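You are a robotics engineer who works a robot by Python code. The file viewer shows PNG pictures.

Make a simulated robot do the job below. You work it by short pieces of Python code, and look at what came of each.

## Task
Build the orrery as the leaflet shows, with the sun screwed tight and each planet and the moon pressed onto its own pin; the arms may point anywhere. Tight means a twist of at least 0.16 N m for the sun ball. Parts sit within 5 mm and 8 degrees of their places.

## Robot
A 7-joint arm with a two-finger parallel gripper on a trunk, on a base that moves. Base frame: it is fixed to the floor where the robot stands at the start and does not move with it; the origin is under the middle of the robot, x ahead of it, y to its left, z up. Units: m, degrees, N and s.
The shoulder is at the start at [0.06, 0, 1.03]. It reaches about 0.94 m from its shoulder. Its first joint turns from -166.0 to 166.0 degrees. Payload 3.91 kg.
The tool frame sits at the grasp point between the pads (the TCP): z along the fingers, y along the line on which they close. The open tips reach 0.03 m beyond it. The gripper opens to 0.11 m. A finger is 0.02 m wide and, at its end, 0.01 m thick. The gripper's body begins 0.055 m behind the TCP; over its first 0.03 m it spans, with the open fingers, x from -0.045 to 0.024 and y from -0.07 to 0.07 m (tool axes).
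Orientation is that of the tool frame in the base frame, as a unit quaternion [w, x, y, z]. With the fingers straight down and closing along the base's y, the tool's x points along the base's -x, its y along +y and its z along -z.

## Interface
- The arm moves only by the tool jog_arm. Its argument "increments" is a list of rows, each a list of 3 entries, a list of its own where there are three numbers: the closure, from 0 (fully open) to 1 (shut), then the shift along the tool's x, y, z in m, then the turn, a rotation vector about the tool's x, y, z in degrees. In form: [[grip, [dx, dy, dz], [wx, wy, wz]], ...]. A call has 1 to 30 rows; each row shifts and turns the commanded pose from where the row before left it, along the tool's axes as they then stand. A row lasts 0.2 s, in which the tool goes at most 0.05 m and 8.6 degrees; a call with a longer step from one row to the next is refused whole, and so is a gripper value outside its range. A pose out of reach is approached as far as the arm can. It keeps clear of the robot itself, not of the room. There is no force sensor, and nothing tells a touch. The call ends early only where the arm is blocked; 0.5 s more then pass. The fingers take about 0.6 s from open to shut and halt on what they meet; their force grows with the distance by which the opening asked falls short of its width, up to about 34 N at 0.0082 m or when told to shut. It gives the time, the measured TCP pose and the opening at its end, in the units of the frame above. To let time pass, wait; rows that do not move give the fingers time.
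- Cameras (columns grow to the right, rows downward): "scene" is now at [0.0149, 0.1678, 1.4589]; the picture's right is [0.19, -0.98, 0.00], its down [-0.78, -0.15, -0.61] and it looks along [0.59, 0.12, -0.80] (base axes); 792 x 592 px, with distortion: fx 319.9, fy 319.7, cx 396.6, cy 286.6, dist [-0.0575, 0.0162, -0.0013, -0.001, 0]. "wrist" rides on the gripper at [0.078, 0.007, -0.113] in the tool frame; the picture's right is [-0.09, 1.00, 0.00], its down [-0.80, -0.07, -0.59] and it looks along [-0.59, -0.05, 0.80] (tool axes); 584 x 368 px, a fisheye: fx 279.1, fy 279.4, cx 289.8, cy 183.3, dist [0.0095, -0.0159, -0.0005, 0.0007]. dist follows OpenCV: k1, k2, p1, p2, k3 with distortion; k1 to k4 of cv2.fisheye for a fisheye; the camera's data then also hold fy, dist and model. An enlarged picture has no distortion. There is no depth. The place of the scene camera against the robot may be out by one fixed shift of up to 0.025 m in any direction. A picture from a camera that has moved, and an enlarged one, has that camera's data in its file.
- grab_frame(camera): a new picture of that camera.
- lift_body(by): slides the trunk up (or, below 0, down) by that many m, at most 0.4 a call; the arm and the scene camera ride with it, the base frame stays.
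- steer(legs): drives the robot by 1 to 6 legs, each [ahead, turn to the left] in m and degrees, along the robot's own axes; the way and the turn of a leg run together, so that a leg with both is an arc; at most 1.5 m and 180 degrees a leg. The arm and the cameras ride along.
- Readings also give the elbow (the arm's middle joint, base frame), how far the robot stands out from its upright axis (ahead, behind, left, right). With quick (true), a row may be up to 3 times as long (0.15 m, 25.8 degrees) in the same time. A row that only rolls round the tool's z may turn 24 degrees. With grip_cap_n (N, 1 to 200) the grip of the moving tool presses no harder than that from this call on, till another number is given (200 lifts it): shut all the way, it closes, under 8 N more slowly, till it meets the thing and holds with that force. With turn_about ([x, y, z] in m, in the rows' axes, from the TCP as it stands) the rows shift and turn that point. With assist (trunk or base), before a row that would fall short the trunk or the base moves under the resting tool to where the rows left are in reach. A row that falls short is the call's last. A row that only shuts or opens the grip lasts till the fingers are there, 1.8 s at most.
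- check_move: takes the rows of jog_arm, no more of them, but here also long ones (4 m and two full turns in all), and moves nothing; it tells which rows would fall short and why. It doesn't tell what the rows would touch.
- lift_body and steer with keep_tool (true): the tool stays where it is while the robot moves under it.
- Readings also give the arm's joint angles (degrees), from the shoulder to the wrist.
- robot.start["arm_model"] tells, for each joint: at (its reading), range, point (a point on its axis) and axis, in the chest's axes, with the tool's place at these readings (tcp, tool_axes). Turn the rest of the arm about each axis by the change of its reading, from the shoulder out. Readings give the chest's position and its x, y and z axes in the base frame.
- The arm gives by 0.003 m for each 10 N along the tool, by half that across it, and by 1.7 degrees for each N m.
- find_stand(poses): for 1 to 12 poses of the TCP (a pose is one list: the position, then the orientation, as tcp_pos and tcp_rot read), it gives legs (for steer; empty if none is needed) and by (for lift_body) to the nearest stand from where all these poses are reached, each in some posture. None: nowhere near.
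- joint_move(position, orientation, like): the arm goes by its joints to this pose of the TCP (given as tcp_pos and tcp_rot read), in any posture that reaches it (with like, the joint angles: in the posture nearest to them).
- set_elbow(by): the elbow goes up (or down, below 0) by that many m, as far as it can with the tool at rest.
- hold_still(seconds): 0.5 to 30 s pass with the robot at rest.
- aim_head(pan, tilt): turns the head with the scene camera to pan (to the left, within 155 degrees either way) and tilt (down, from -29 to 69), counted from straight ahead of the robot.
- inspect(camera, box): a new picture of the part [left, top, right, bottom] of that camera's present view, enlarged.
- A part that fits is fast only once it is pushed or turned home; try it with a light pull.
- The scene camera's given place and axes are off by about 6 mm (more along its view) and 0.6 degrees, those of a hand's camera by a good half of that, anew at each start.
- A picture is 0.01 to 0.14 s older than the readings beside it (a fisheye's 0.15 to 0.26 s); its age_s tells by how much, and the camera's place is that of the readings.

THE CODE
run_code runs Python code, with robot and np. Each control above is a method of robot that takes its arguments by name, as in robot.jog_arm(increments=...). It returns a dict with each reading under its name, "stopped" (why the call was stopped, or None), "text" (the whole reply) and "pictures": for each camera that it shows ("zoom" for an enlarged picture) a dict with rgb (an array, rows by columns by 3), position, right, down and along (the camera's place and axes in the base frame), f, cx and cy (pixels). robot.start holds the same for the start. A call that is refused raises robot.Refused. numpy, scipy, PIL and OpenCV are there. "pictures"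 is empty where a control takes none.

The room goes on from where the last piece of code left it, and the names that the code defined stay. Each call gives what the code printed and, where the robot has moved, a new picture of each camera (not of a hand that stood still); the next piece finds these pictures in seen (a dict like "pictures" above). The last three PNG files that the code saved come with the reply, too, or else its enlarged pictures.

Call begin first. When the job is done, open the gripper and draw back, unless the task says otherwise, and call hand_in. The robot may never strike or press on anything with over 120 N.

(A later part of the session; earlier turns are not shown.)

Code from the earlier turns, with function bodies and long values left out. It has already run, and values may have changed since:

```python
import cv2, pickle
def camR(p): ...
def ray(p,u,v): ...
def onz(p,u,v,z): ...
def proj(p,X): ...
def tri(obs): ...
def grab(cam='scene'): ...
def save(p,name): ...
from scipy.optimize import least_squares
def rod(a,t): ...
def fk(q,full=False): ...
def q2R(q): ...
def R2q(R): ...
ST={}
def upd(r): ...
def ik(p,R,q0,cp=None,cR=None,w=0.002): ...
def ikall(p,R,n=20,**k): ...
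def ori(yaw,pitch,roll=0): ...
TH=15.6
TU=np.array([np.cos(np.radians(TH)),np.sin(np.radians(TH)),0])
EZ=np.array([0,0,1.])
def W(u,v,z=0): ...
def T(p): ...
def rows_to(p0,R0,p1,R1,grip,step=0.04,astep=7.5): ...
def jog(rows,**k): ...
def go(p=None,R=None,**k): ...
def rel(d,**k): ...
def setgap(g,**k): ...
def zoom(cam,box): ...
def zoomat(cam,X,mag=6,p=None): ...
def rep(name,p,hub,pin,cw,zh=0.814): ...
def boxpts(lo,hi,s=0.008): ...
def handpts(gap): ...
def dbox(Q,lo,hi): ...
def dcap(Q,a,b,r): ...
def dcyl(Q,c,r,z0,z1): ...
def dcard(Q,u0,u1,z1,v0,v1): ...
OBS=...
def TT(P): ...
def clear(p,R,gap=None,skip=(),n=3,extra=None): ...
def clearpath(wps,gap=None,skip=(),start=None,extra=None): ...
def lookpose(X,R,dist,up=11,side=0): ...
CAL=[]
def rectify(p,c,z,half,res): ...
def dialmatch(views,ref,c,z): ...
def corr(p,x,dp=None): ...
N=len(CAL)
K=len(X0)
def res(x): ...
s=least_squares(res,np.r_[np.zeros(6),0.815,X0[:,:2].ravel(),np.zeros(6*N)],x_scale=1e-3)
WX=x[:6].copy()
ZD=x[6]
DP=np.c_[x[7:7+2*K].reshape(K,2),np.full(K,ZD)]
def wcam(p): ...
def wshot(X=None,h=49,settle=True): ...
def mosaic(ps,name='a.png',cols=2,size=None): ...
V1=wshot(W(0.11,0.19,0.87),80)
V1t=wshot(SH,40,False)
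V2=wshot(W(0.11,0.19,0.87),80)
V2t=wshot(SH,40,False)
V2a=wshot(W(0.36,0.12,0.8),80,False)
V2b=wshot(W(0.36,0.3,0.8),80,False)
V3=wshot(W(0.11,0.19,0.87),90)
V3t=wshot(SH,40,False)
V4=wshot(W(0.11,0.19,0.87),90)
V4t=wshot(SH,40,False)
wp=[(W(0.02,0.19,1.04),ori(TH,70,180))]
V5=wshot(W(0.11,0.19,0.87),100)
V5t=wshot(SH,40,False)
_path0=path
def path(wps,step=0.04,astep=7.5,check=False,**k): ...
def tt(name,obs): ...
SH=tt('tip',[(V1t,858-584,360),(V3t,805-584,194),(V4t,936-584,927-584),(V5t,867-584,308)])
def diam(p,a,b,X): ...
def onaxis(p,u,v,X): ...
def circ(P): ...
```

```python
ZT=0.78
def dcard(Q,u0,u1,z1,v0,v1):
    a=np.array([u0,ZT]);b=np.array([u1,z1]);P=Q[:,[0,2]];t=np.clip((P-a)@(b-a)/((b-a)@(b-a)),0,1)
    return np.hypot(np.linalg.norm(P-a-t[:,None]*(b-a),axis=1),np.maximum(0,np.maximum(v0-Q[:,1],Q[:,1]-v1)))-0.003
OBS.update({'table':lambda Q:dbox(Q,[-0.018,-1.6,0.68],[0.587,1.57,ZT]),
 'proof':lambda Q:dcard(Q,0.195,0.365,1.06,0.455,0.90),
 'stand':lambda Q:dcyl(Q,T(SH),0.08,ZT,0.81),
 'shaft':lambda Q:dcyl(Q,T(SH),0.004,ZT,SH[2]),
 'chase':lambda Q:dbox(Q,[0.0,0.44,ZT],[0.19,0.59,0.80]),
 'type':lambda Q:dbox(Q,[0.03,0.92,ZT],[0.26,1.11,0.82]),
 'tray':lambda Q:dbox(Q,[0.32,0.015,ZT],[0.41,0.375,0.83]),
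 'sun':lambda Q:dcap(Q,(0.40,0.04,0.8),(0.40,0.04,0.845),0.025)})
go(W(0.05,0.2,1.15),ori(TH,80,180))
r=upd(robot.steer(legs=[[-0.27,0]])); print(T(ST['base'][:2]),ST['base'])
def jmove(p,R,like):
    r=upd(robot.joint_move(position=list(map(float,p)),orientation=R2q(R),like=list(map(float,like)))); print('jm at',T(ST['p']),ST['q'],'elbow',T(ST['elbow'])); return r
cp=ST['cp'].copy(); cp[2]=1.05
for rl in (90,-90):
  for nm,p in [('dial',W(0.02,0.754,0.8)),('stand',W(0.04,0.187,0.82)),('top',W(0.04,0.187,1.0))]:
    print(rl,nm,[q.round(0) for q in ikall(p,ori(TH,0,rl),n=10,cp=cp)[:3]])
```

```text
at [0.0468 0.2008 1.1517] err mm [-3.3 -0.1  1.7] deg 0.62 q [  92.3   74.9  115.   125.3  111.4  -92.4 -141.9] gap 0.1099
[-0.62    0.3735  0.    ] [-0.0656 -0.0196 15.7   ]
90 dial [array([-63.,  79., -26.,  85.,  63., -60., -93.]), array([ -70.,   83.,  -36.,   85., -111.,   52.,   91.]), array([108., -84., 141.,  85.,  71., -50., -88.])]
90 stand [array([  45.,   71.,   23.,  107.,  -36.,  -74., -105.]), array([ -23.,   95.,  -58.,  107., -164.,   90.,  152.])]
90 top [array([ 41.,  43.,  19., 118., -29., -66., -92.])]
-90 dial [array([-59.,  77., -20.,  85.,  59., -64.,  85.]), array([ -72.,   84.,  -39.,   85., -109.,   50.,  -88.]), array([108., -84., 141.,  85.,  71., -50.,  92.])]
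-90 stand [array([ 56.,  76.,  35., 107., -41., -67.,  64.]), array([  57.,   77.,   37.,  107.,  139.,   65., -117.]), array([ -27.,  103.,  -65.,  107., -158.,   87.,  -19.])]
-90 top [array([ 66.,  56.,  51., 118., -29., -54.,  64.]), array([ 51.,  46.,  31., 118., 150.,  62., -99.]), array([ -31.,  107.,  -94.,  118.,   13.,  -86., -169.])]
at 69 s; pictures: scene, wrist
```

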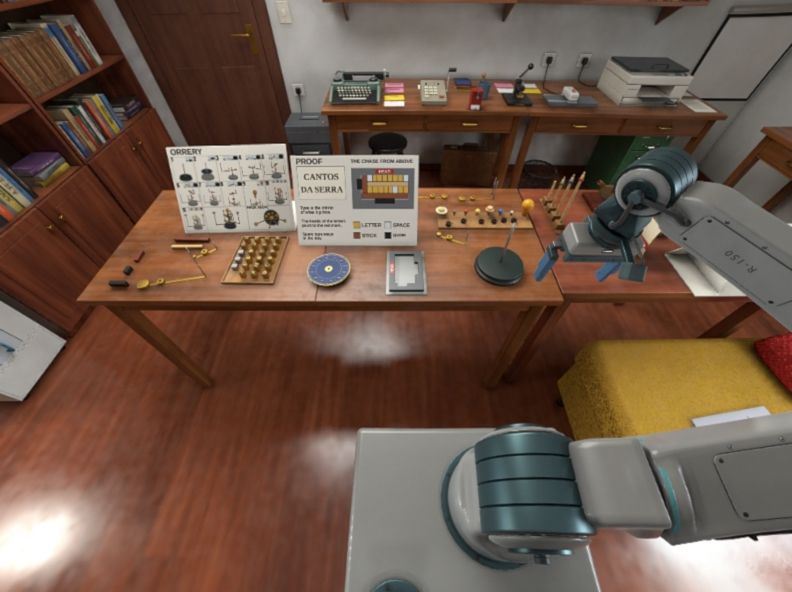

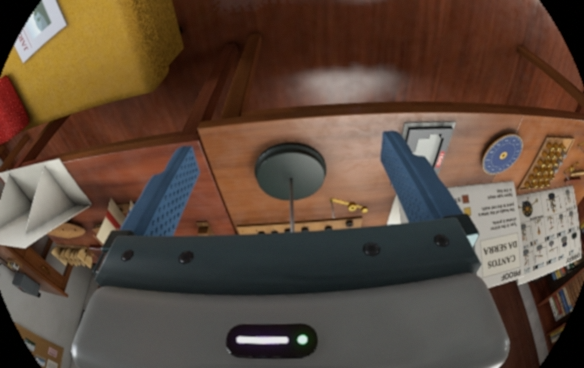

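```python
RD=ori(TH,0,-90)
upd(robot.lift_body(by=-0.08))
p=W(-0.15,0.55,1.1); q,e,a=ik(p,RD,[-30,30,0,115,40,-50,60]); print(q,e)
jmove(p,RD,q)
wp=[(W(-0.13,0.754,0.95),RD),(W(-0.10,0.754,0.785),RD)]
print(clearpath(wp)); path(wp); print(T(ST['elbow']))
E1=wshot(W(0.099,0.754,0.79),70); save(np.rot90(E1['rgb']),'a.png')
```

```text
[ 17.3193  36.9381  66.3816 147.      36.6289 -99.9014  54.4656] 0.00722795804748577
Traceback (most recent call last):
  File "code20", line 5, in <module>
    jmove(p,RD,q)
    ~~~~~^^^^^^^^
  File "code19", line 17, in jmove
    r=upd(robot.joint_move(position=list(map(float,p)),orientation=R2q(R),like=list(map(float,like)))); print('jm at',T(ST['p']),ST['q'],'elbow',T(ST['elbow'])); return r
          ~~~~~~~~~~~~~~~~^^^^^^^^^^^^^^^^^^^^^^^^^^^^^^^^^^^^^^^^^^^^^^^^^^^^^^^^^^^^^^^^^^^^^^^^^^^
Refused: it found no way there; nothing moved
at 71 s; pictures: scene, wrist
```

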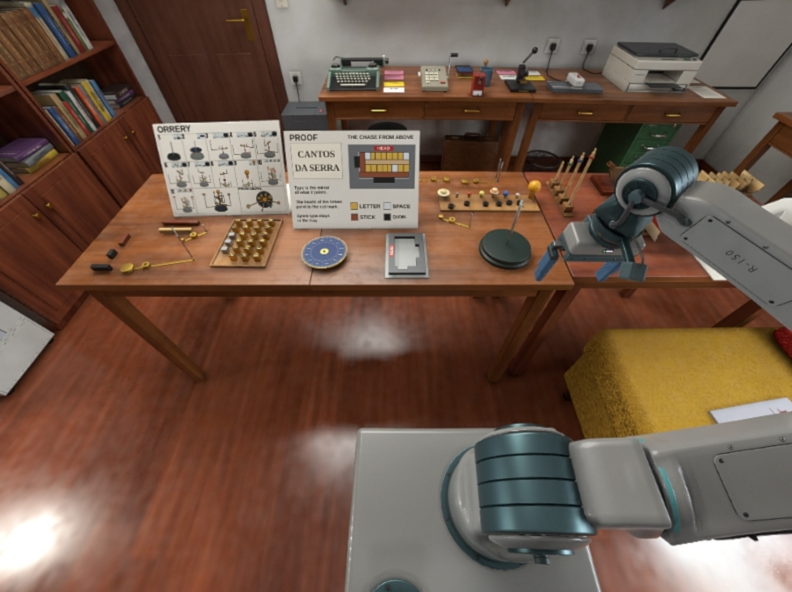

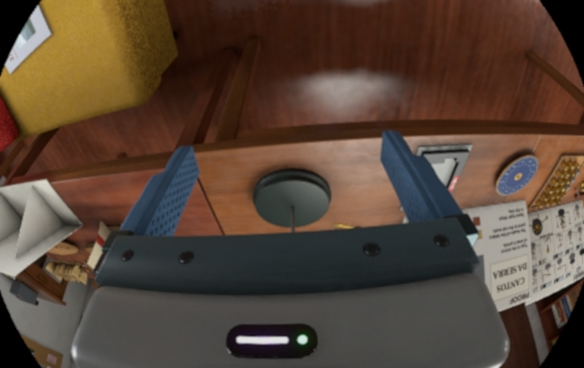

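```python
jmove(W(-0.15,0.40,1.15),ori(TH,90,180),[0,10,0,100,0,70,0])
wp=[(W(-0.10,0.70,1.05),ori(TH+20,45,-135)),(W(-0.08,0.754,0.95),RD)]
print(clearpath(wp),path(wp,check=True))
```

```text
jm at [-0.1501  0.401   1.15  ] [  0.8   5.5   4.6 106.7  -0.3  68.    3.8] elbow [-0.4902  0.3766  1.4519]
[(0.1098, 'fing', 'table'), (0.1539, 'body', 'table'), (0.1809, 'fing', 'chase'), (0.187, 'fing', 'type')] every row is in reach
at 78 s; pictures: scene, wrist
```

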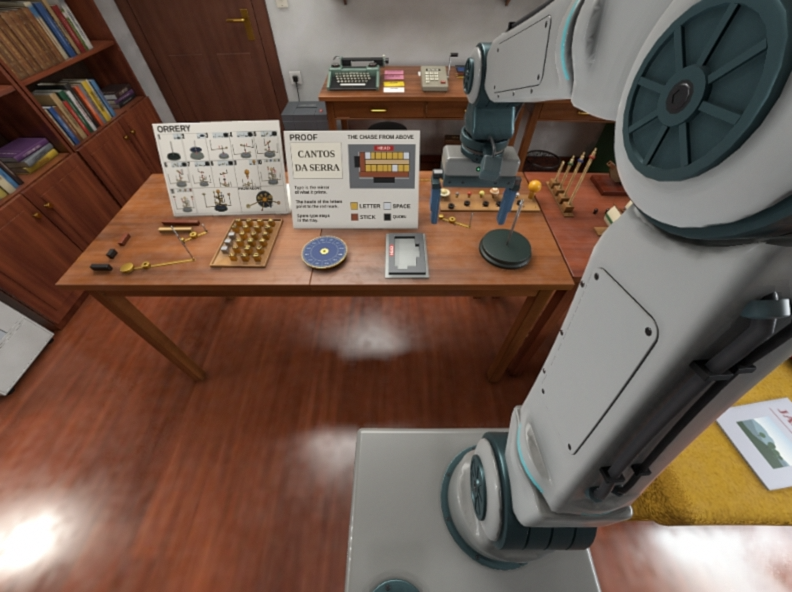

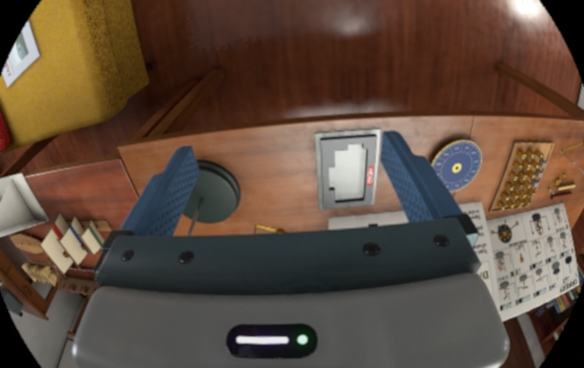

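```python
path(wp); print(T(ST['elbow']))
wp=[(W(-0.09,0.754,0.783),RD)]
print(clearpath(wp)); path(wp); print(T(ST['elbow']))
E1=wshot(W(0.099,0.754,0.79),70); save(np.rot90(E1['rgb']),'a.png')
```

```text
at [-0.078   0.753   0.9489] err mm [ 2.2 -0.4 -1.1] deg 0.32 q [-107.2  105.   -82.3  108.8   55.5   -3.4  140.8] gap 0.1099
[-0.6314  0.733   0.9744]
[(0.0375, 'fing', 'table'), (0.1219, 'body', 'table'), (0.1626, 'fing', 'chase'), (0.1739, 'cam', 'table')]
at [-0.0903  0.7521  0.7823] err mm [ 0.3 -1.9 -0.7] deg 0.47 q [-94.6  96.9 -49.4  95.   91.2 -40.2  99.3] gap 0.1099
[-0.562   0.7537  1.0059]
at 85 s; pictures: scene, wrist, a.png
```

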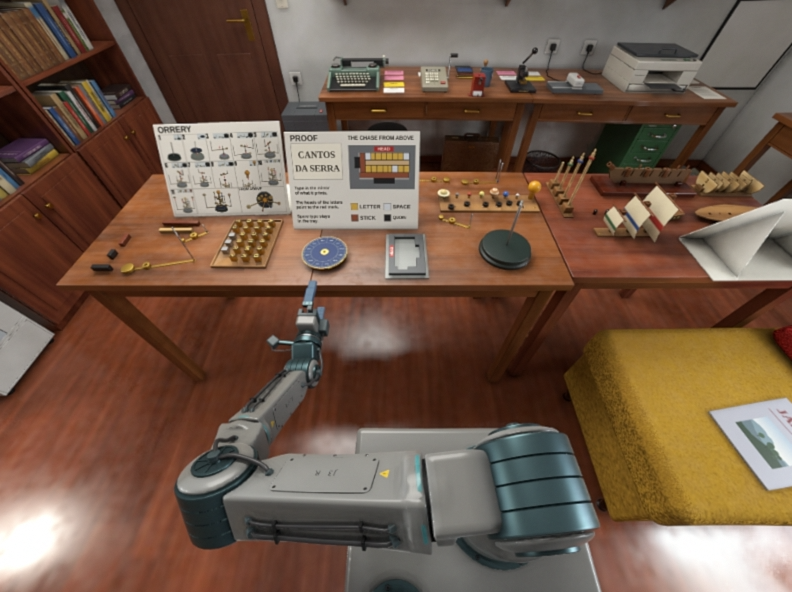

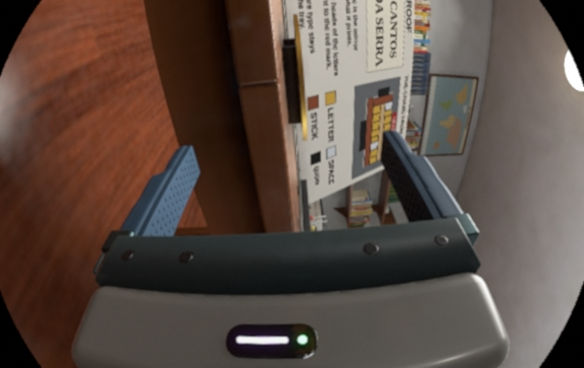

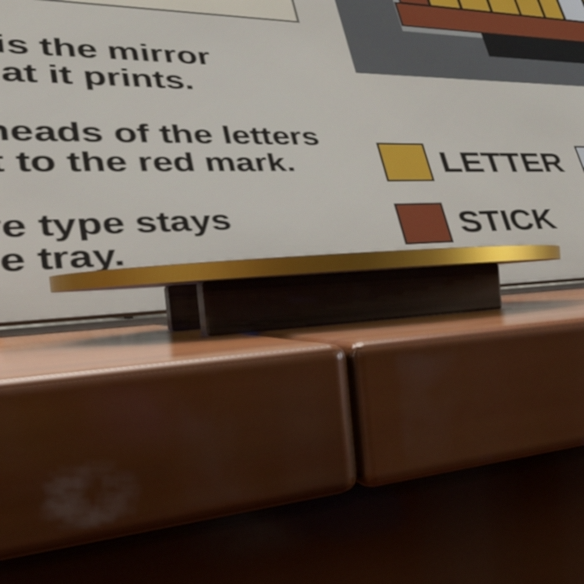

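```python
def virt(p,X,f=None,size=(584,584),up=EZ):
    """re-project picture p to a pinhole view that looks at X with 'up' upright"""
    a=np.array(X)-p['position']; a/=np.linalg.norm(a); r=np.cross(a,up); r/=np.linalg.norm(r); d=np.cross(a,r)
    f=p['f'] if f is None else f
    q=dict(position=np.array(p['position']),right=r,down=d,along=a,f=f,cx=(size[0]-1)/2,cy=(size[1]-1)/2)
    U,V=np.meshgrid(np.arange(size[0]),np.arange(size[1]))
    Dd=((U-q['cx'])/f)[...,None]*r+((V-q['cy'])/f)[...,None]*d+a
    uv=proj(p,q['position']+Dd.reshape(-1,3)).reshape(size[1],size[0],2).astype(np.float32)
    q['rgb']=cv2.remap(p['rgb'],uv[...,0],uv[...,1],cv2.INTER_CUBIC); return q
DC=DP[-1].copy()
go(W(-0.065,0.70,0.783),RD)
E2=wshot(W(0.06,0.754,0.79),75); E2c=wshot(W(0.03,0.754,0.79),31,False)
e1=virt(E1,W(0.06,0.754,0.79),1500,(1000,300)); e2=virt(E2,W(0.06,0.754,0.79),1300,(1000,300)); e3=virt(E2c,W(0.03,0.754,0.79),3000,(1000,400))
mosaic([e1,e2,e3],cols=1); print(T(e1['position']),T(e2['position']))
```

```text
at [-0.0635  0.7001  0.7822] err mm [ 1.4  0.5 -0.8] deg 0.35 q [-93.   99.9 -52.6 100.1  81.8 -36.8 112.5] gap 0.1099
[-0.1995  0.8317  0.7926] [-0.1732  0.7792  0.7938]
at 87 s; pictures: scene, wrist, a.png
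```

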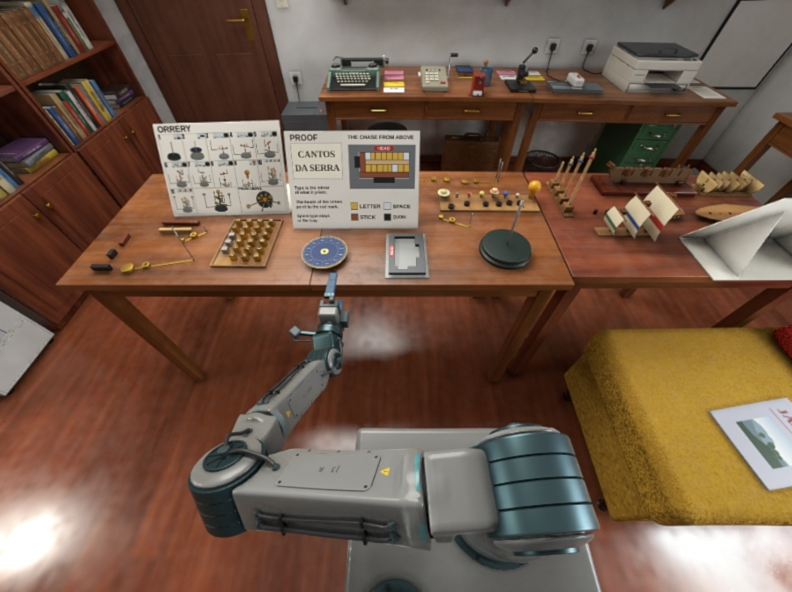

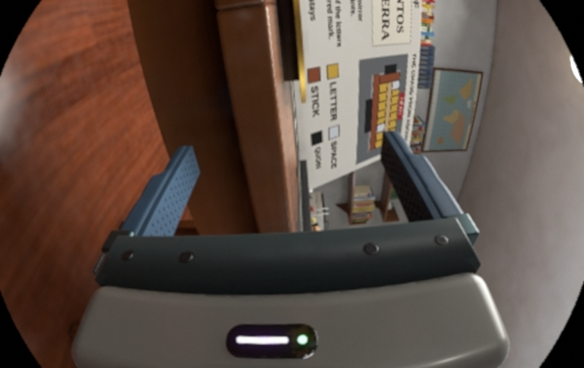

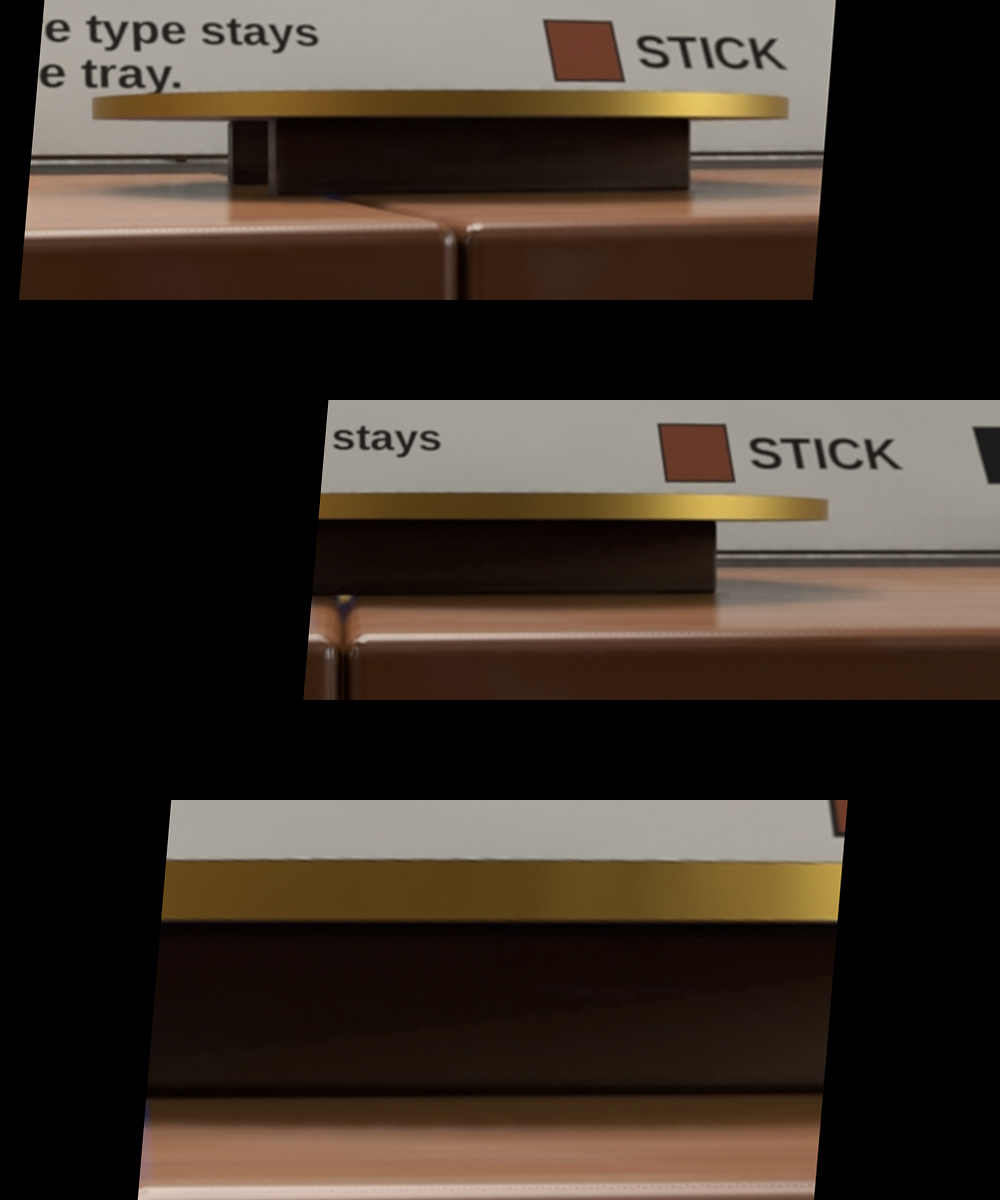

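```python
b=tt('bar right bottom',[(e1,689,189),(e2,716,193)])
tt('seam edge',[(e1,460,238),(e2,345,245)])
def onplane(p,u,v,X,n):
    o,d=ray(p,u,v); return o+d*((np.array(X)-o)@n)/(d@n)
print('bar left',T(onz(e1,276,194,b[2])),T(onplane(e1,276,194,b,TU)),'2nd',T(onz(e1,232,185,b[2])))
for nm,p,q in [('rim top',e3,(500,59)),('rim bot',e3,(500,121)),('rim top1',e1,(500,89)),('rim bot1',e1,(500,117))]: print(nm,T(onplane(p,*q,W(0.029,0),TU)))
print('bar bottom',T(onplane(e3,500,296,b,TU)))
# dial radius
z=wcam(CAL[8]['z']); im,f=rectify(z,DC,ZD,0.08,0.0002); save(im,'b.png')
setgap(0.02)
F1=wshot(ST['p']+ST['R']@[0,0,0.005],45); save(F1,'a.png')
def tool(p):
    q=dict(p); R=ST['R']; q.update(position=R.T@(p['position']-ST['p']),right=R.T@p['right'],down=R.T@p['down'],along=R.T@p['along']); return q
F1t=tool(F1); g=ST['gap']/2
print(proj(F1t,[[.01,g,.03],[-.01,g,.03],[.01,-g,.03],[-.01,-g,.03],[.01,g+.01,.03],[.01,-g-.01,.03]]))
```

```text
bar right bottom [0.0773 0.7092 0.7814] [0.38, 0.38]
seam edge [-0.0121  0.7809  0.7794] [0.09, 0.09]
bar left [0.0852 0.7907 0.7814] [0.0773 0.7918 0.7817] 2nd [0.1396 0.7927 0.7814]
rim top [0.029  0.7541 0.7996]
rim bot [0.029  0.7541 0.7953]
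rim top1 [0.029  0.7632 0.7999]
rim bot1 [0.029  0.7632 0.7955]
bar bottom [0.0773 0.7481 0.781 ]
gap 0.0205
[[400.6748  22.8742]
 [413.2949 217.9276]
 [165.2713  40.8782]
 [194.4935 233.4402]
 [516.6634  14.0032]
 [ 51.5826  49.5733]]
at 88 s; pictures: scene, wrist, b.png, a.png
```

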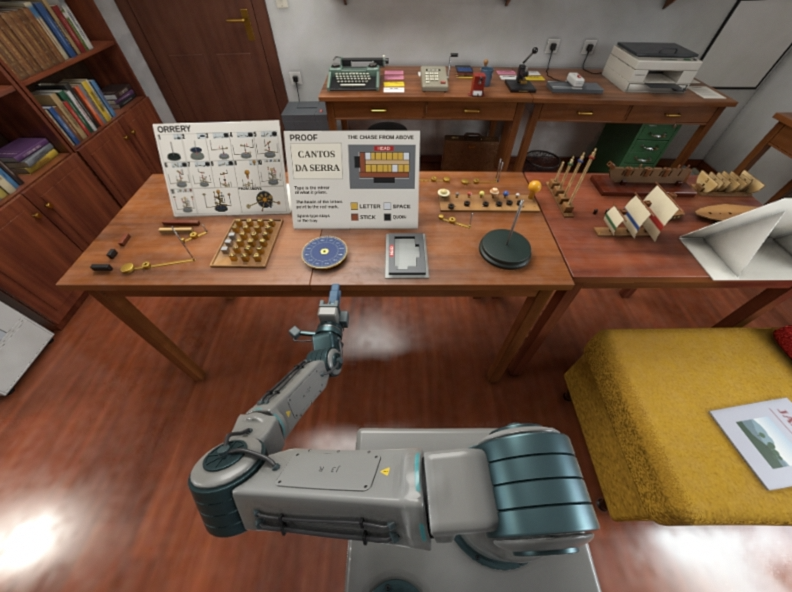

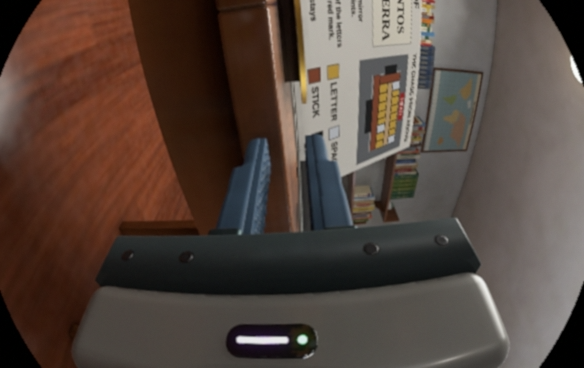

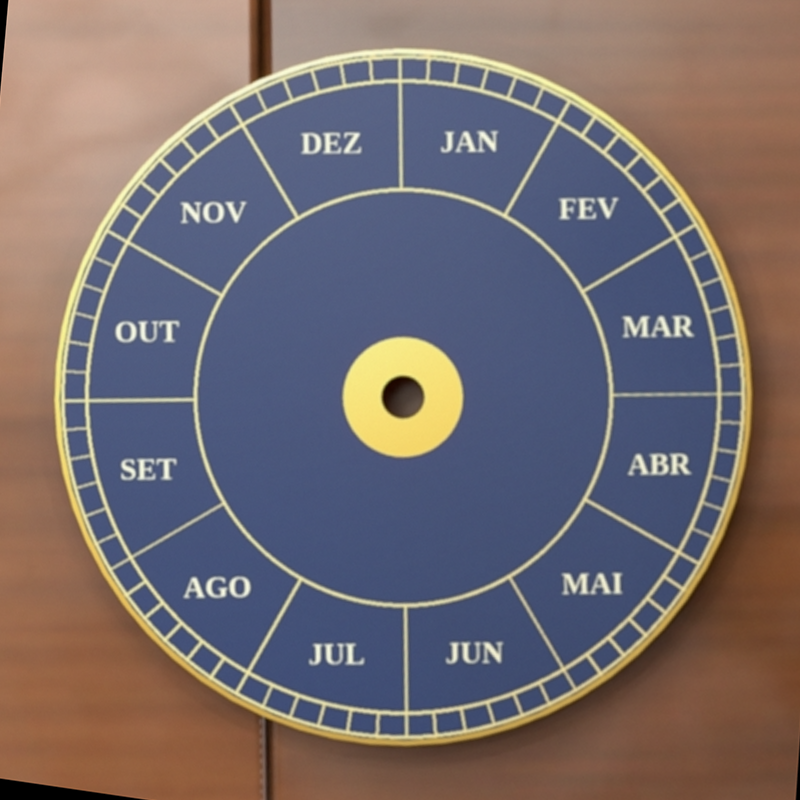

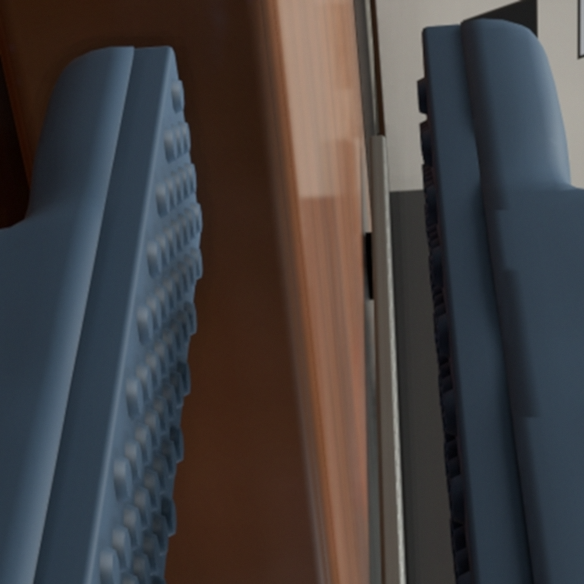

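```python
go(W(-0.09,0.754,0.80),RD)
FG=[]
for g in (0.0,0.03,0.05):
    setgap(g); upd(robot.hold_still(seconds=1.0))
    z=zoom('wrist',[290-62,135-50,290+62,135+74]); FG.append((ST['gap'],tool(z),tool(wcam(z))))
    g=ST['gap']/2; print(proj(FG[-1][2],[[.01,g,.03],[.01,-g,.03]]),proj(FG[-1][1],[[.01,g,.03],[.01,-g,.03]]),z['f'])
z=zoom('wrist',[290-120,20,290+120,260])
mosaic([f[1] for f in FG]+[z])
```

```text
at [-0.0907  0.754   0.7988] err mm [-0.6 -0.2 -1.2] deg 0.32 q [-95.7  94.9 -50.6  97.5  89.6 -38.8  99.8] gap 0.0205
gap 0.0
[[260.8621 249.8047]
 [260.8621 249.8047]] [[274.8144 226.884 ]
 [274.8144 226.884 ]] 1239.3
gap 0.0302
[[388.2519 242.6483]
 [144.862  261.3281]] [[399.7721 218.9955]
 [161.2366 238.6948]] 1239.3
gap 0.0499
[[461.8792 239.0413]
 [ 62.5942 268.9959]] [[471.8722 215.1797]
 [ 80.4977 246.8192]] 1239.3
at 94 s; pictures: scene, wrist, a.png
```

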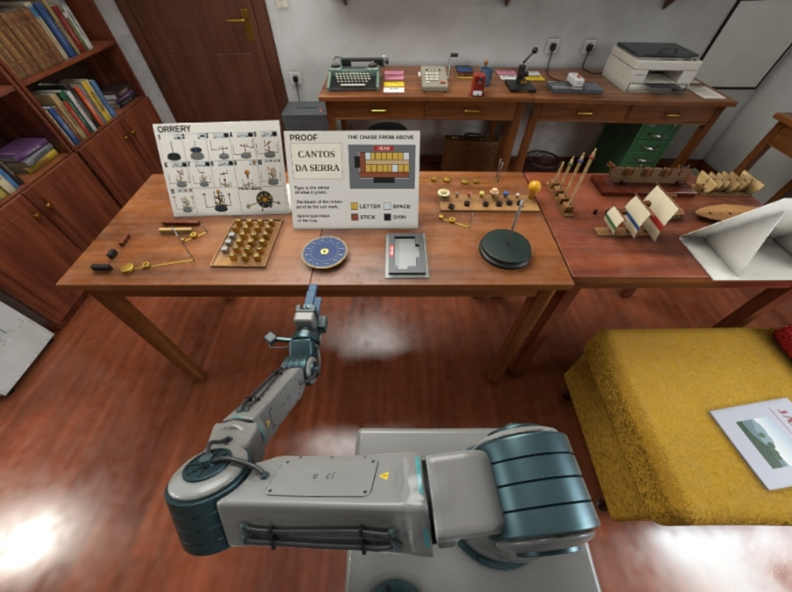

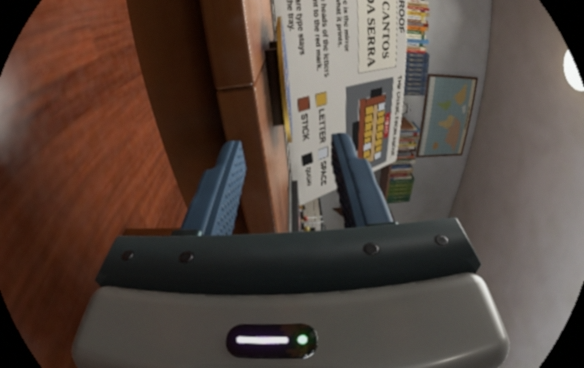

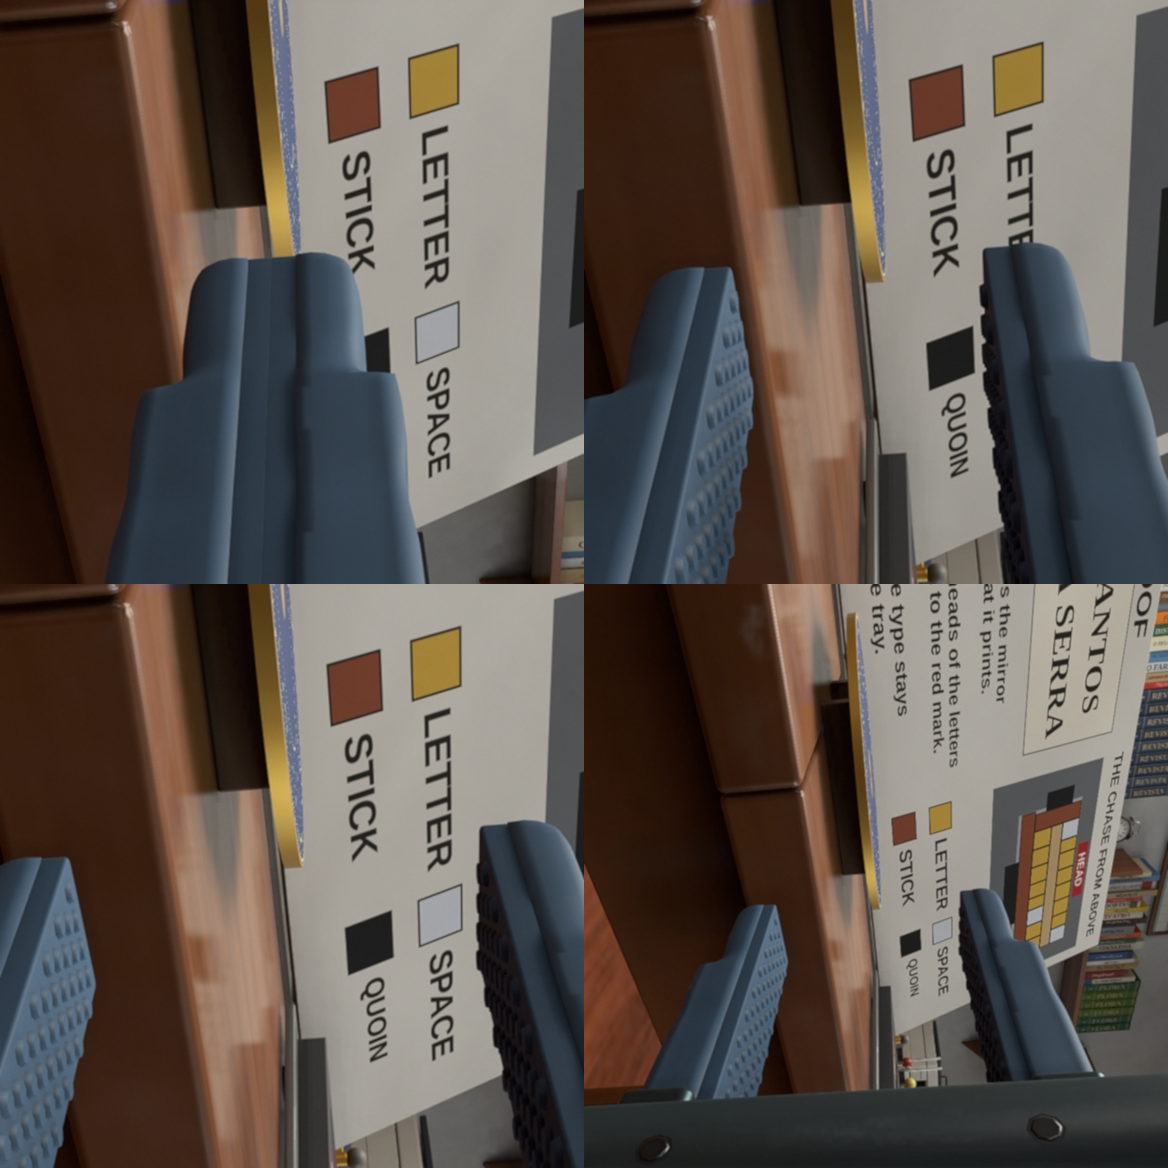

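```python
fobs=[(FG[1][1],FG[1][0],1,(400,249)),(FG[1][1],FG[1][0],-1,(146,268)),(FG[2][1],FG[2][0],1,(481,242)),(FG[2][1],FG[2][0],-1,(68,274)),(FG[0][1],0,0,(272,258))]
def res2(x):
    fx,fz,dl=x[-3:]; r=[res(x[:-3])]
    for p,g,sg,q in fobs: r.append((proj(corr(p,x[:6]),[fx,sg*(g/2+dl),fz])-q)/1.5)
    r.append([(fx-.0095)/.0005,(fz-.03)/.0005,(dl-.0005)/.0005]); return np.concatenate(r)
s2=least_squares(res2,np.r_[s.x,.01,.03,.0005],x_scale=1e-3); x=s2.x
print('cost',2*s.cost,2*s2.cost,'cam',x[:3]*1000,np.degrees(x[3:6]),'zd',x[6],'f',x[-3:]); print(s2.fun[-13:].round(1)); dp=x[7+2*K:-3].reshape(N,6); print(np.c_[dp[:,:3]*1000,np.degrees(dp[:,3:])].round(2))
WX2=x[:6].copy()
pp=corr(FG[0][1],WX2)
for q in [(272,258),(200,272),(184,340),(183,381),(142,391),(125,480),(108,583),(352,265),(366,371),(397,376),(409,470),(425,583)]: print(q,(onplane(pp,*q,[0.0095,0,0],np.array([1.,0,0]))*1000).round(1))
pp=corr(tool(z),WX2)
for q in [(186+0,321),(168,322),(142,376),(113,381),(85,450),(61,502),(130,498),(380,306),(410,305),(432,354),(455,357),(510,487),(420,490)]: print(q,(onplane(pp,*q,[0.0095,0,0],np.array([1.,0,0]))*1000).round(1))
```

```text
cost 51.26447106189882 96.50204641473779 cam [ 0.4081 -2.9143  3.2083] [ 0.1398  0.18   -0.404 ] zd 0.7999811087176062 f [0.009  0.0299 0.0008]
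[ 2.1 -0.4  1.  -0.5 -3.   2.  -1.8  0.4 -1.6 -1.6 -0.9 -0.2  0.6]
[[-1.01 -0.29 -0.03 -0.04  0.12 -0.01]
 [-0.98 -0.08 -0.32 -0.04  0.1   0.02]
 [-0.37  0.56 -0.6   0.02  0.08 -0.03]
 [-0.13  0.21  0.94 -0.   -0.04  0.07]
 [ 0.53  0.31 -0.5   0.03 -0.02  0.04]
 [ 0.05 -0.19 -0.89  0.03  0.05 -0.1 ]
 [ 0.58 -0.17  0.97 -0.1  -0.12 -0.01]
 [ 0.22  0.23 -0.09 -0.01  0.01  0.02]
 [-0.2   0.19 -0.74  0.05  0.02  0.06]
 [ 0.35 -0.56  0.23 -0.05 -0.01  0.03]
 [ 0.58  0.02  0.62  0.06 -0.07  0.05]
 [ 0.38 -0.24  0.41 -0.04 -0.07  0.05]]
(272, 258) [ 9.5  0.4 28.3]
(200, 272) [ 9.5 -8.4 25.9]
(184, 340) [ 9.5 -9.2  9.7]
(183, 381) [ 9.5 -8.7  1.1]
(142, 391) [  9.5 -12.9  -0.4]
(125, 480) [  9.5 -13.  -16. ]
(108, 583) [  9.5 -12.8 -30.7]
(352, 265) [ 9.5 10.1 24.9]
(366, 371) [ 9.5 10.7  0.7]
(397, 376) [ 9.5 13.9 -0.7]
(409, 470) [  9.5  13.9 -17.2]
(425, 583) [  9.5  14.1 -33. ]
(186, 321) [  9.5 -26.8  29.5]
(168, 322) [  9.5 -31.9  29.6]
(142, 376) [  9.5 -33.2   2.2]
(113, 381) [  9.5 -40.    0.8]
(85, 450) [  9.5 -39.1 -24.5]
(61, 502) [  9.5 -39.1 -38.9]
(130, 498) [  9.5 -26.4 -38.9]
(380, 306) [ 9.5 27.3 30.1]
(410, 305) [ 9.5 35.3 29.4]
(432, 354) [ 9.5 36.   3.2]
(455, 357) [ 9.5 40.9  1.2]
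(510, 487) [  9.5  40.2 -41.4]
(420, 490) [  9.5  25.1 -40.9]
at 94 s; pictures: none, as the robot has not moved
```

```python
FY=0.00125
def handpts(gap):
    g=gap/2; P={}
    P['fing']=np.vstack([boxpts([-.01,g,0.0],[.01,g+.0105,0.03],.004),boxpts([-.01,-g-.0105,0.0],[.01,-g,0.03],.004),boxpts([-.01,g,-.055],[.01,g+.0145,0.0],.004),boxpts([-.01,-g-.0145,-.055],[.01,-g,0.0],.004)])+[0,FY,0]
    P['body']=boxpts([-.045,-.07,-.115],[.024,.07,-.055],.006)
    a=np.linspace(0,2*np.pi,32,endpoint=False)
    P['wrist']=np.array([[.05*np.cos(t),.05*np.sin(t),z] for t in a for z in np.arange(-.26,-.11,.01)])
    P['cam']=np.vstack([boxpts([.065,-.012,-.15],[.11,.026,-.103],.006),boxpts([.04,-.008,-.145],[.07,.02,-.118],.006)])
    return P
ZT=0.7812; OBS['table']=lambda Q:dbox(Q,[-0.013,-1.6,0.66],[0.587,1.57,ZT])
setgap(0.013)
R7=ori(TH,7,-90); lt=np.array([0,FY-0.0065,0.03])
wp=[(W(-0.03,0.754,0.797)-R7@lt,R7),(W(0.018,0.754,0.7955)-R7@lt,R7)]
print(clearpath(wp)); path(wp,step=0.01)
def mark(p,pts,col=(255,0,0),r=4):
    im=p['rgb'].copy()
    for u,v in np.atleast_2d(proj(p,pts)): cv2.drawMarker(im,(int(round(u)),int(round(v))),col,cv2.MARKER_CROSS,2*r+1,1)
    q=dict(p); q['rgb']=im; return q
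def tp(x): return ST['p']+np.array(x)@ST['R'].T
G=wshot(W(0.025,0.754,0.792),45); g=virt(G,W(0.025,0.754,0.792),2400,(900,600))
print('tip',T(tp(lt)))
save(mark(mark(g,[W(0.029,0.754,0.7953),W(0.029,0.754,0.7995),W(0.018,0.764,ZT)]),tp([[.01,FY-.0065,.03],[.01,FY-.017,.03],[.01,FY-.021,0]]),(0,255,0)),'a.png')
```

```text
gap 0.0129
[(0.0037, 'fing', 'table'), (0.056, 'body', 'table'), (0.1046, 'cam', 'table'), (0.111, 'wrist', 'table')]
at [-0.0115  0.7532  0.8045] err mm [-0.1 -0.8  0.1] deg 0.23 q [-85.7  93.8 -54.9  90.   80.2 -29.  101.9] gap 0.0129
tip [0.0177 0.7534 0.7955]
at 97 s; pictures: scene, wrist, a.png
```

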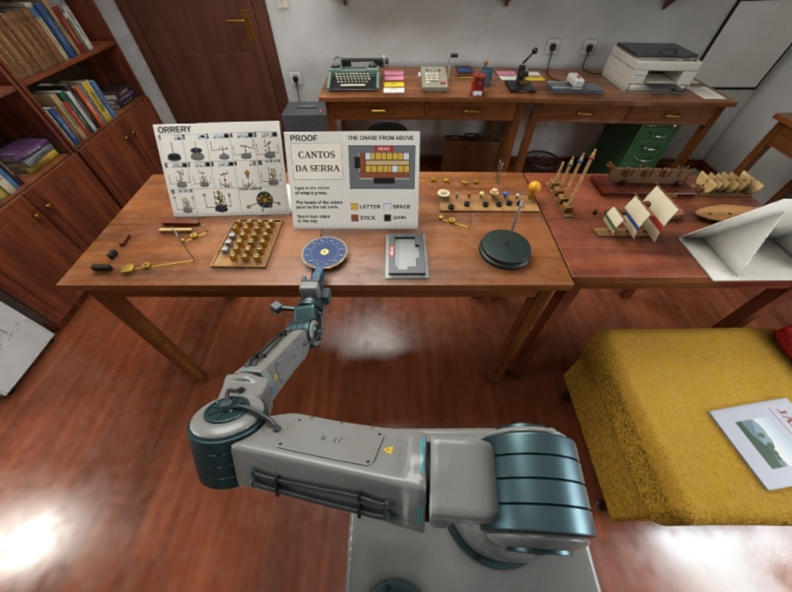

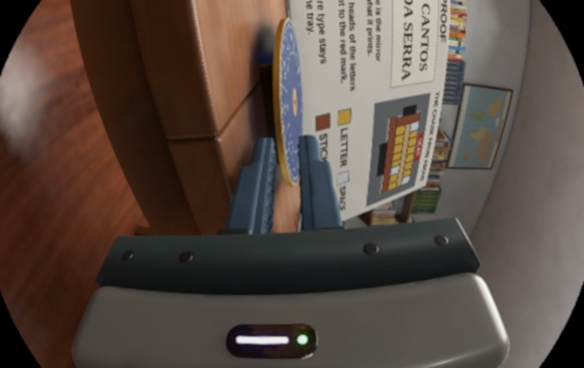

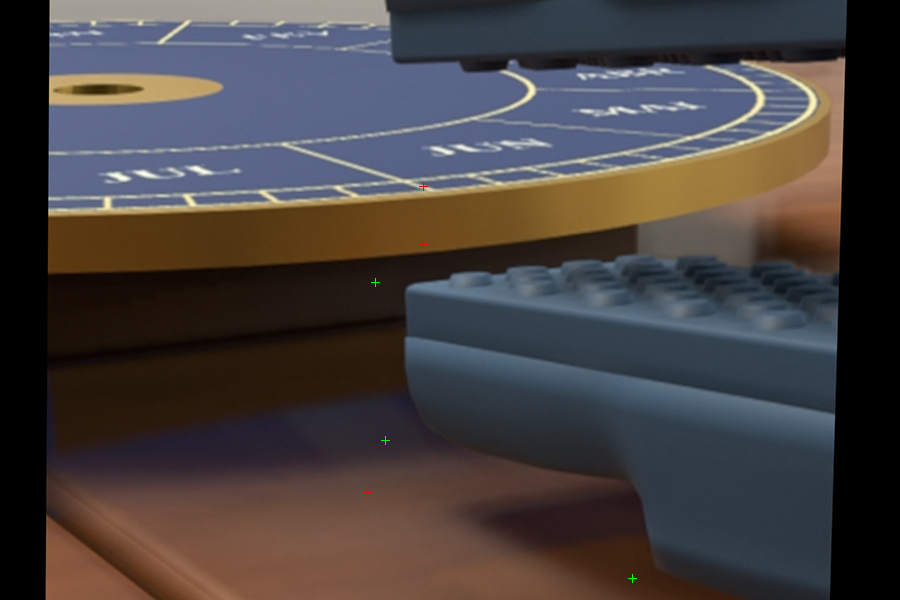

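```python
rel([0,0,-0.003]); rel(TU*0.014,step=0.005)
G=wshot(W(0.03,0.754,0.792),45); g1=virt(G,W(0.03,0.754,0.792),2400,(900,500)); print('tip',T(tp(lt)))
g1=mark(mark(g1,[W(0.029,0.754,0.7953),W(0.029,0.754,0.7995),DC]),tp([[.01,FY-.0065,.03],[.01,FY-.017,.03],[.01,FY-.021,0]]),(0,255,0))
save(g1,'a.png')
```

```text
at [-0.0112  0.7533  0.8021] err mm [ 0.3 -0.1  0.8] deg 0.00 q [-85.5  94.1 -54.7  89.6  80.6 -29.3 101.5] gap 0.0129
at [0.0026 0.7541 0.8013] err mm [-0.4  0.7 -0.8] deg 0.00 q [-83.9  94.7 -55.5  87.4  80.8 -28.4 100.8] gap 0.0129
tip [0.0313 0.7542 0.7926]
at 99 s; pictures: scene, wrist, a.png
```

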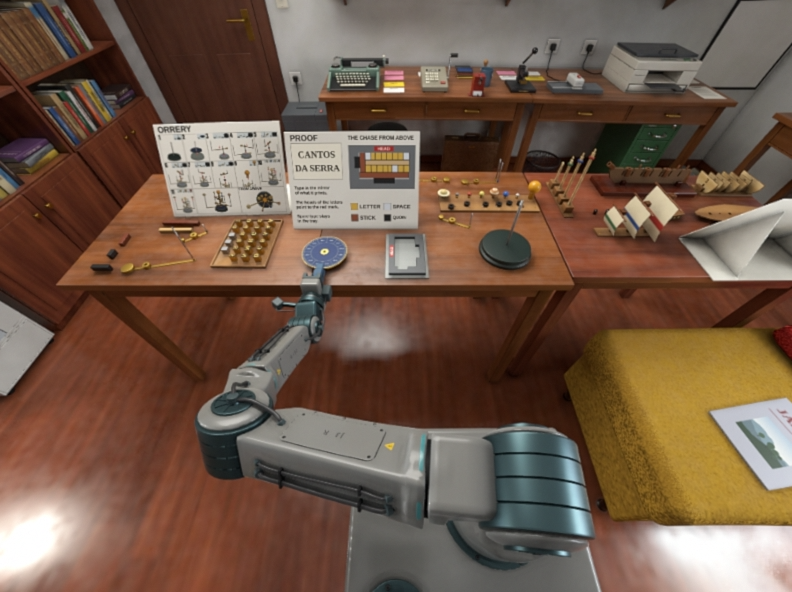

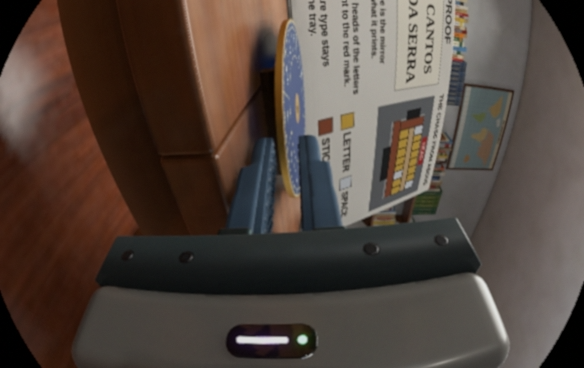

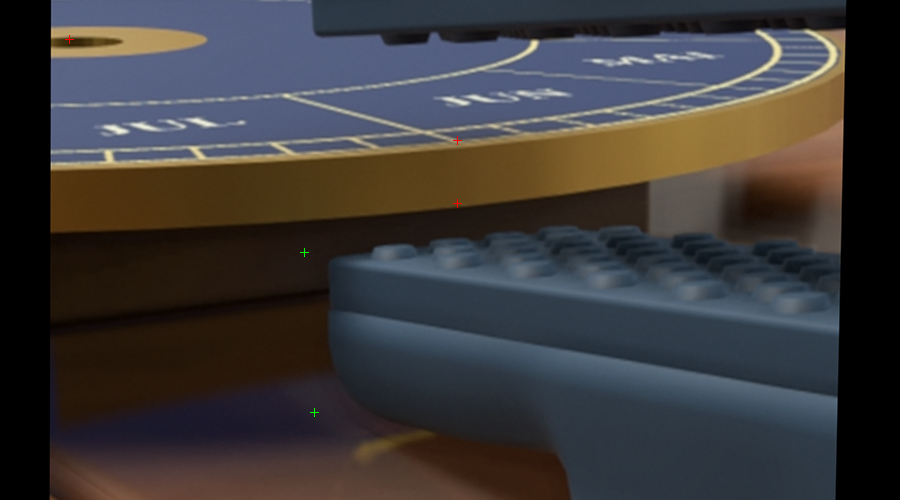

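```python
rel(TU*0.017,step=0.004)
G=wshot(W(0.04,0.754,0.794),55); g1=virt(G,W(0.04,0.754,0.794),2000,(900,500)); print('tip',T(tp(lt)))
g1=mark(mark(g1,[W(0.029,0.754,0.7953),W(0.029,0.754,0.7995),DC]),tp([[.01,FY-.0065,.03],[.01,FY-.017,.03],[.01,FY-.021,0]]),(0,255,0))
save(g1,'a.png')
```

```text
at [0.019  0.7525 0.8015] err mm [ 0.3 -1.7  0.1] deg 0.00 q [-81.4  95.  -55.9  84.8  80.5 -28.2 100. ] gap 0.0129
tip [0.0478 0.7525 0.7928]
at 101 s; pictures: scene, wrist, a.png
```

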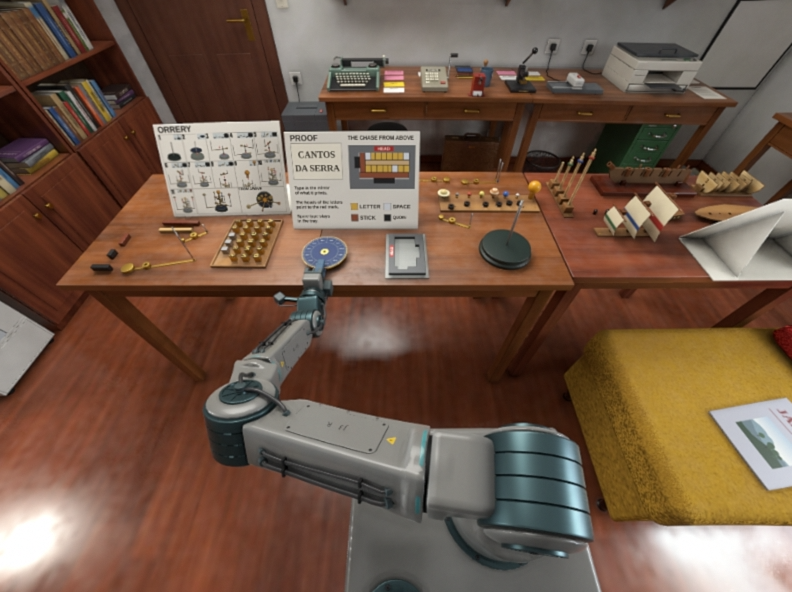

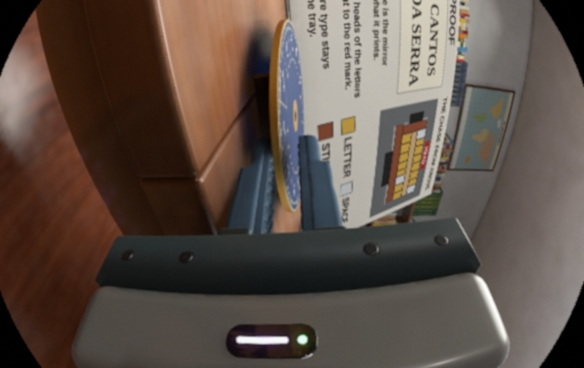

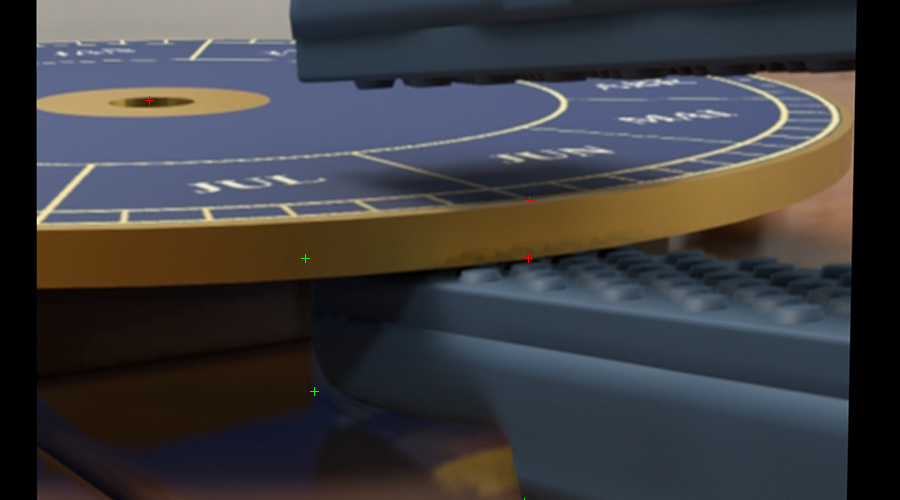

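```python
def rotabout(c_tool,R1,d=(0,0,0),**k):
    c=tp(c_tool); return go(c+np.array(d)-R1@np.array(c_tool),R1,**k)
rotabout([0,FY-0.0065,0.011],ori(TH,2.3,-90),[0,0,0.002],astep=1.5)
setgap(0.0)
G=wshot(W(0.06,0.754,0.80),70); g1=virt(G,W(0.07,0.754,0.80),1300,(900,300))
rel([0,0,0.02],step=0.005)
G2=wshot(W(0.06,0.754,0.82),70); g2=virt(G2,W(0.07,0.754,0.82),1300,(900,300))
mosaic([mark(g1,[DC]),mark(g2,[DC+[0,0,0.02]])],cols=1)
```

```text
at [0.0191 0.7538 0.8031] err mm [0.6 1.5 0.3] deg 0.23 q [-81.5  96.8 -55.9  83.4  84.  -32.4  97.9] gap 0.013
gap 0.0036
at [0.0181 0.753  0.8232] err mm [-0.1 -0.9  1.2] deg 0.26 q [-82.7  95.2 -57.6  85.9  82.2 -30.6  99.5] gap 0.0036
at 105 s; pictures: scene, wrist, a.png
```

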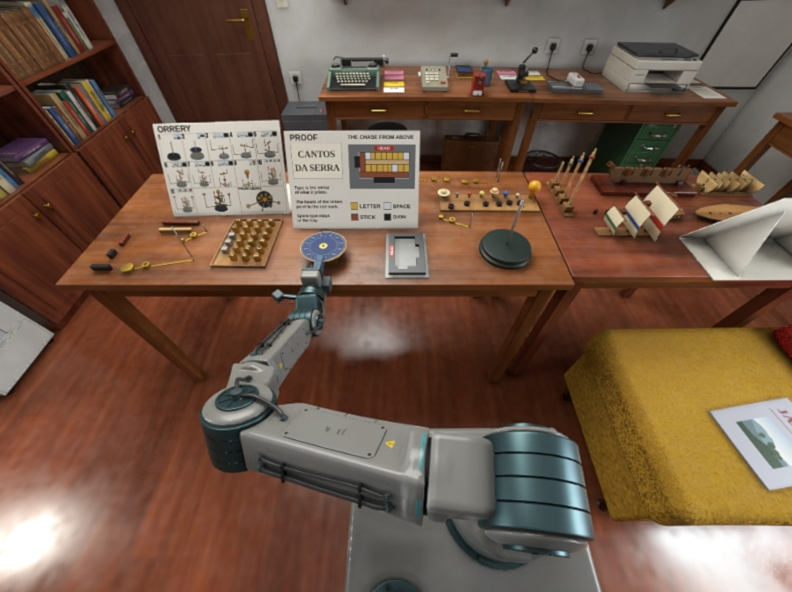

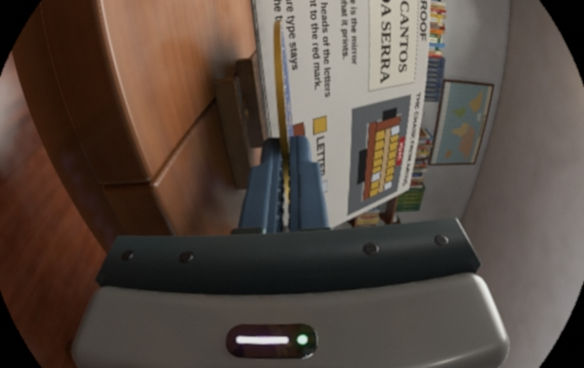

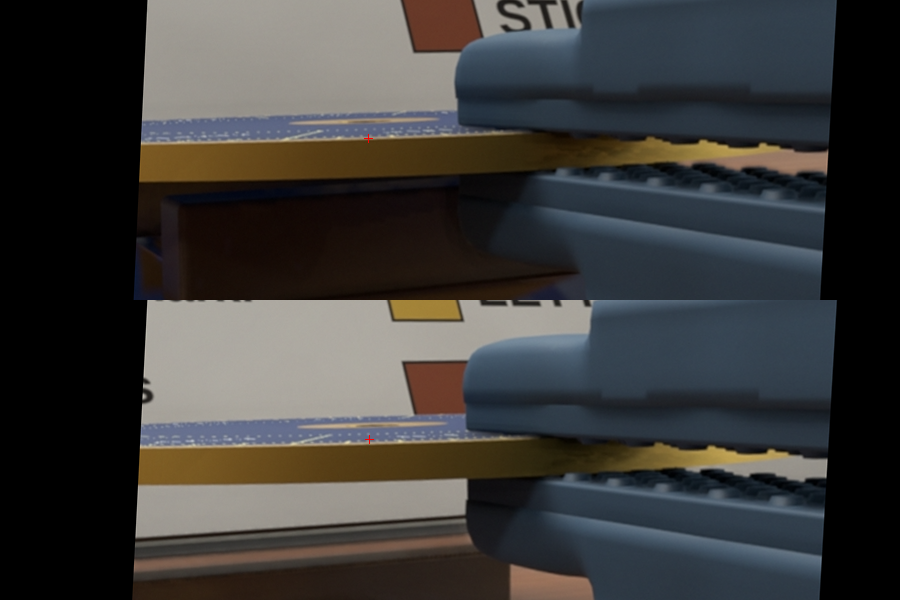

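```python
g2t=tool(g2)
for zz in (0.078,0.081,0.084): print((onplane(g2t,373,125,[0,0,zz],EZ)*1000).round(2))
print('expected', (ST['R'].T@(DC+[0,0,0.022]-ST['p'])*1000).round(1))
a=np.linspace(0,2*np.pi,40); DIALP=np.array([[.07*np.cos(t),y,.081+.07*np.sin(t)] for t in a for y in (-.002,.003)])
R0=ori(TH,0,-90)
wp=[(W(0.018,0.754,0.90),None),(W(0.02,0.70,1.02),R0),(W(0.041,0.187,1.02),R0)]
print(clearpath(wp,extra=DIALP),path(wp,check=True))
```

```text
[ 1.26  1.7  78.  ]
[ 0.01  1.59 81.  ]
[-1.24  1.48 84.  ]
expected [ 0.7  1.4 80.9]
[(0.0262, 'body', 'table'), (0.0398, 'fing', 'table'), (0.0418, 'held', 'shaft'), (0.0436, 'held', 'proof')] every row is in reach
at 105 s; pictures: scene, wrist
```

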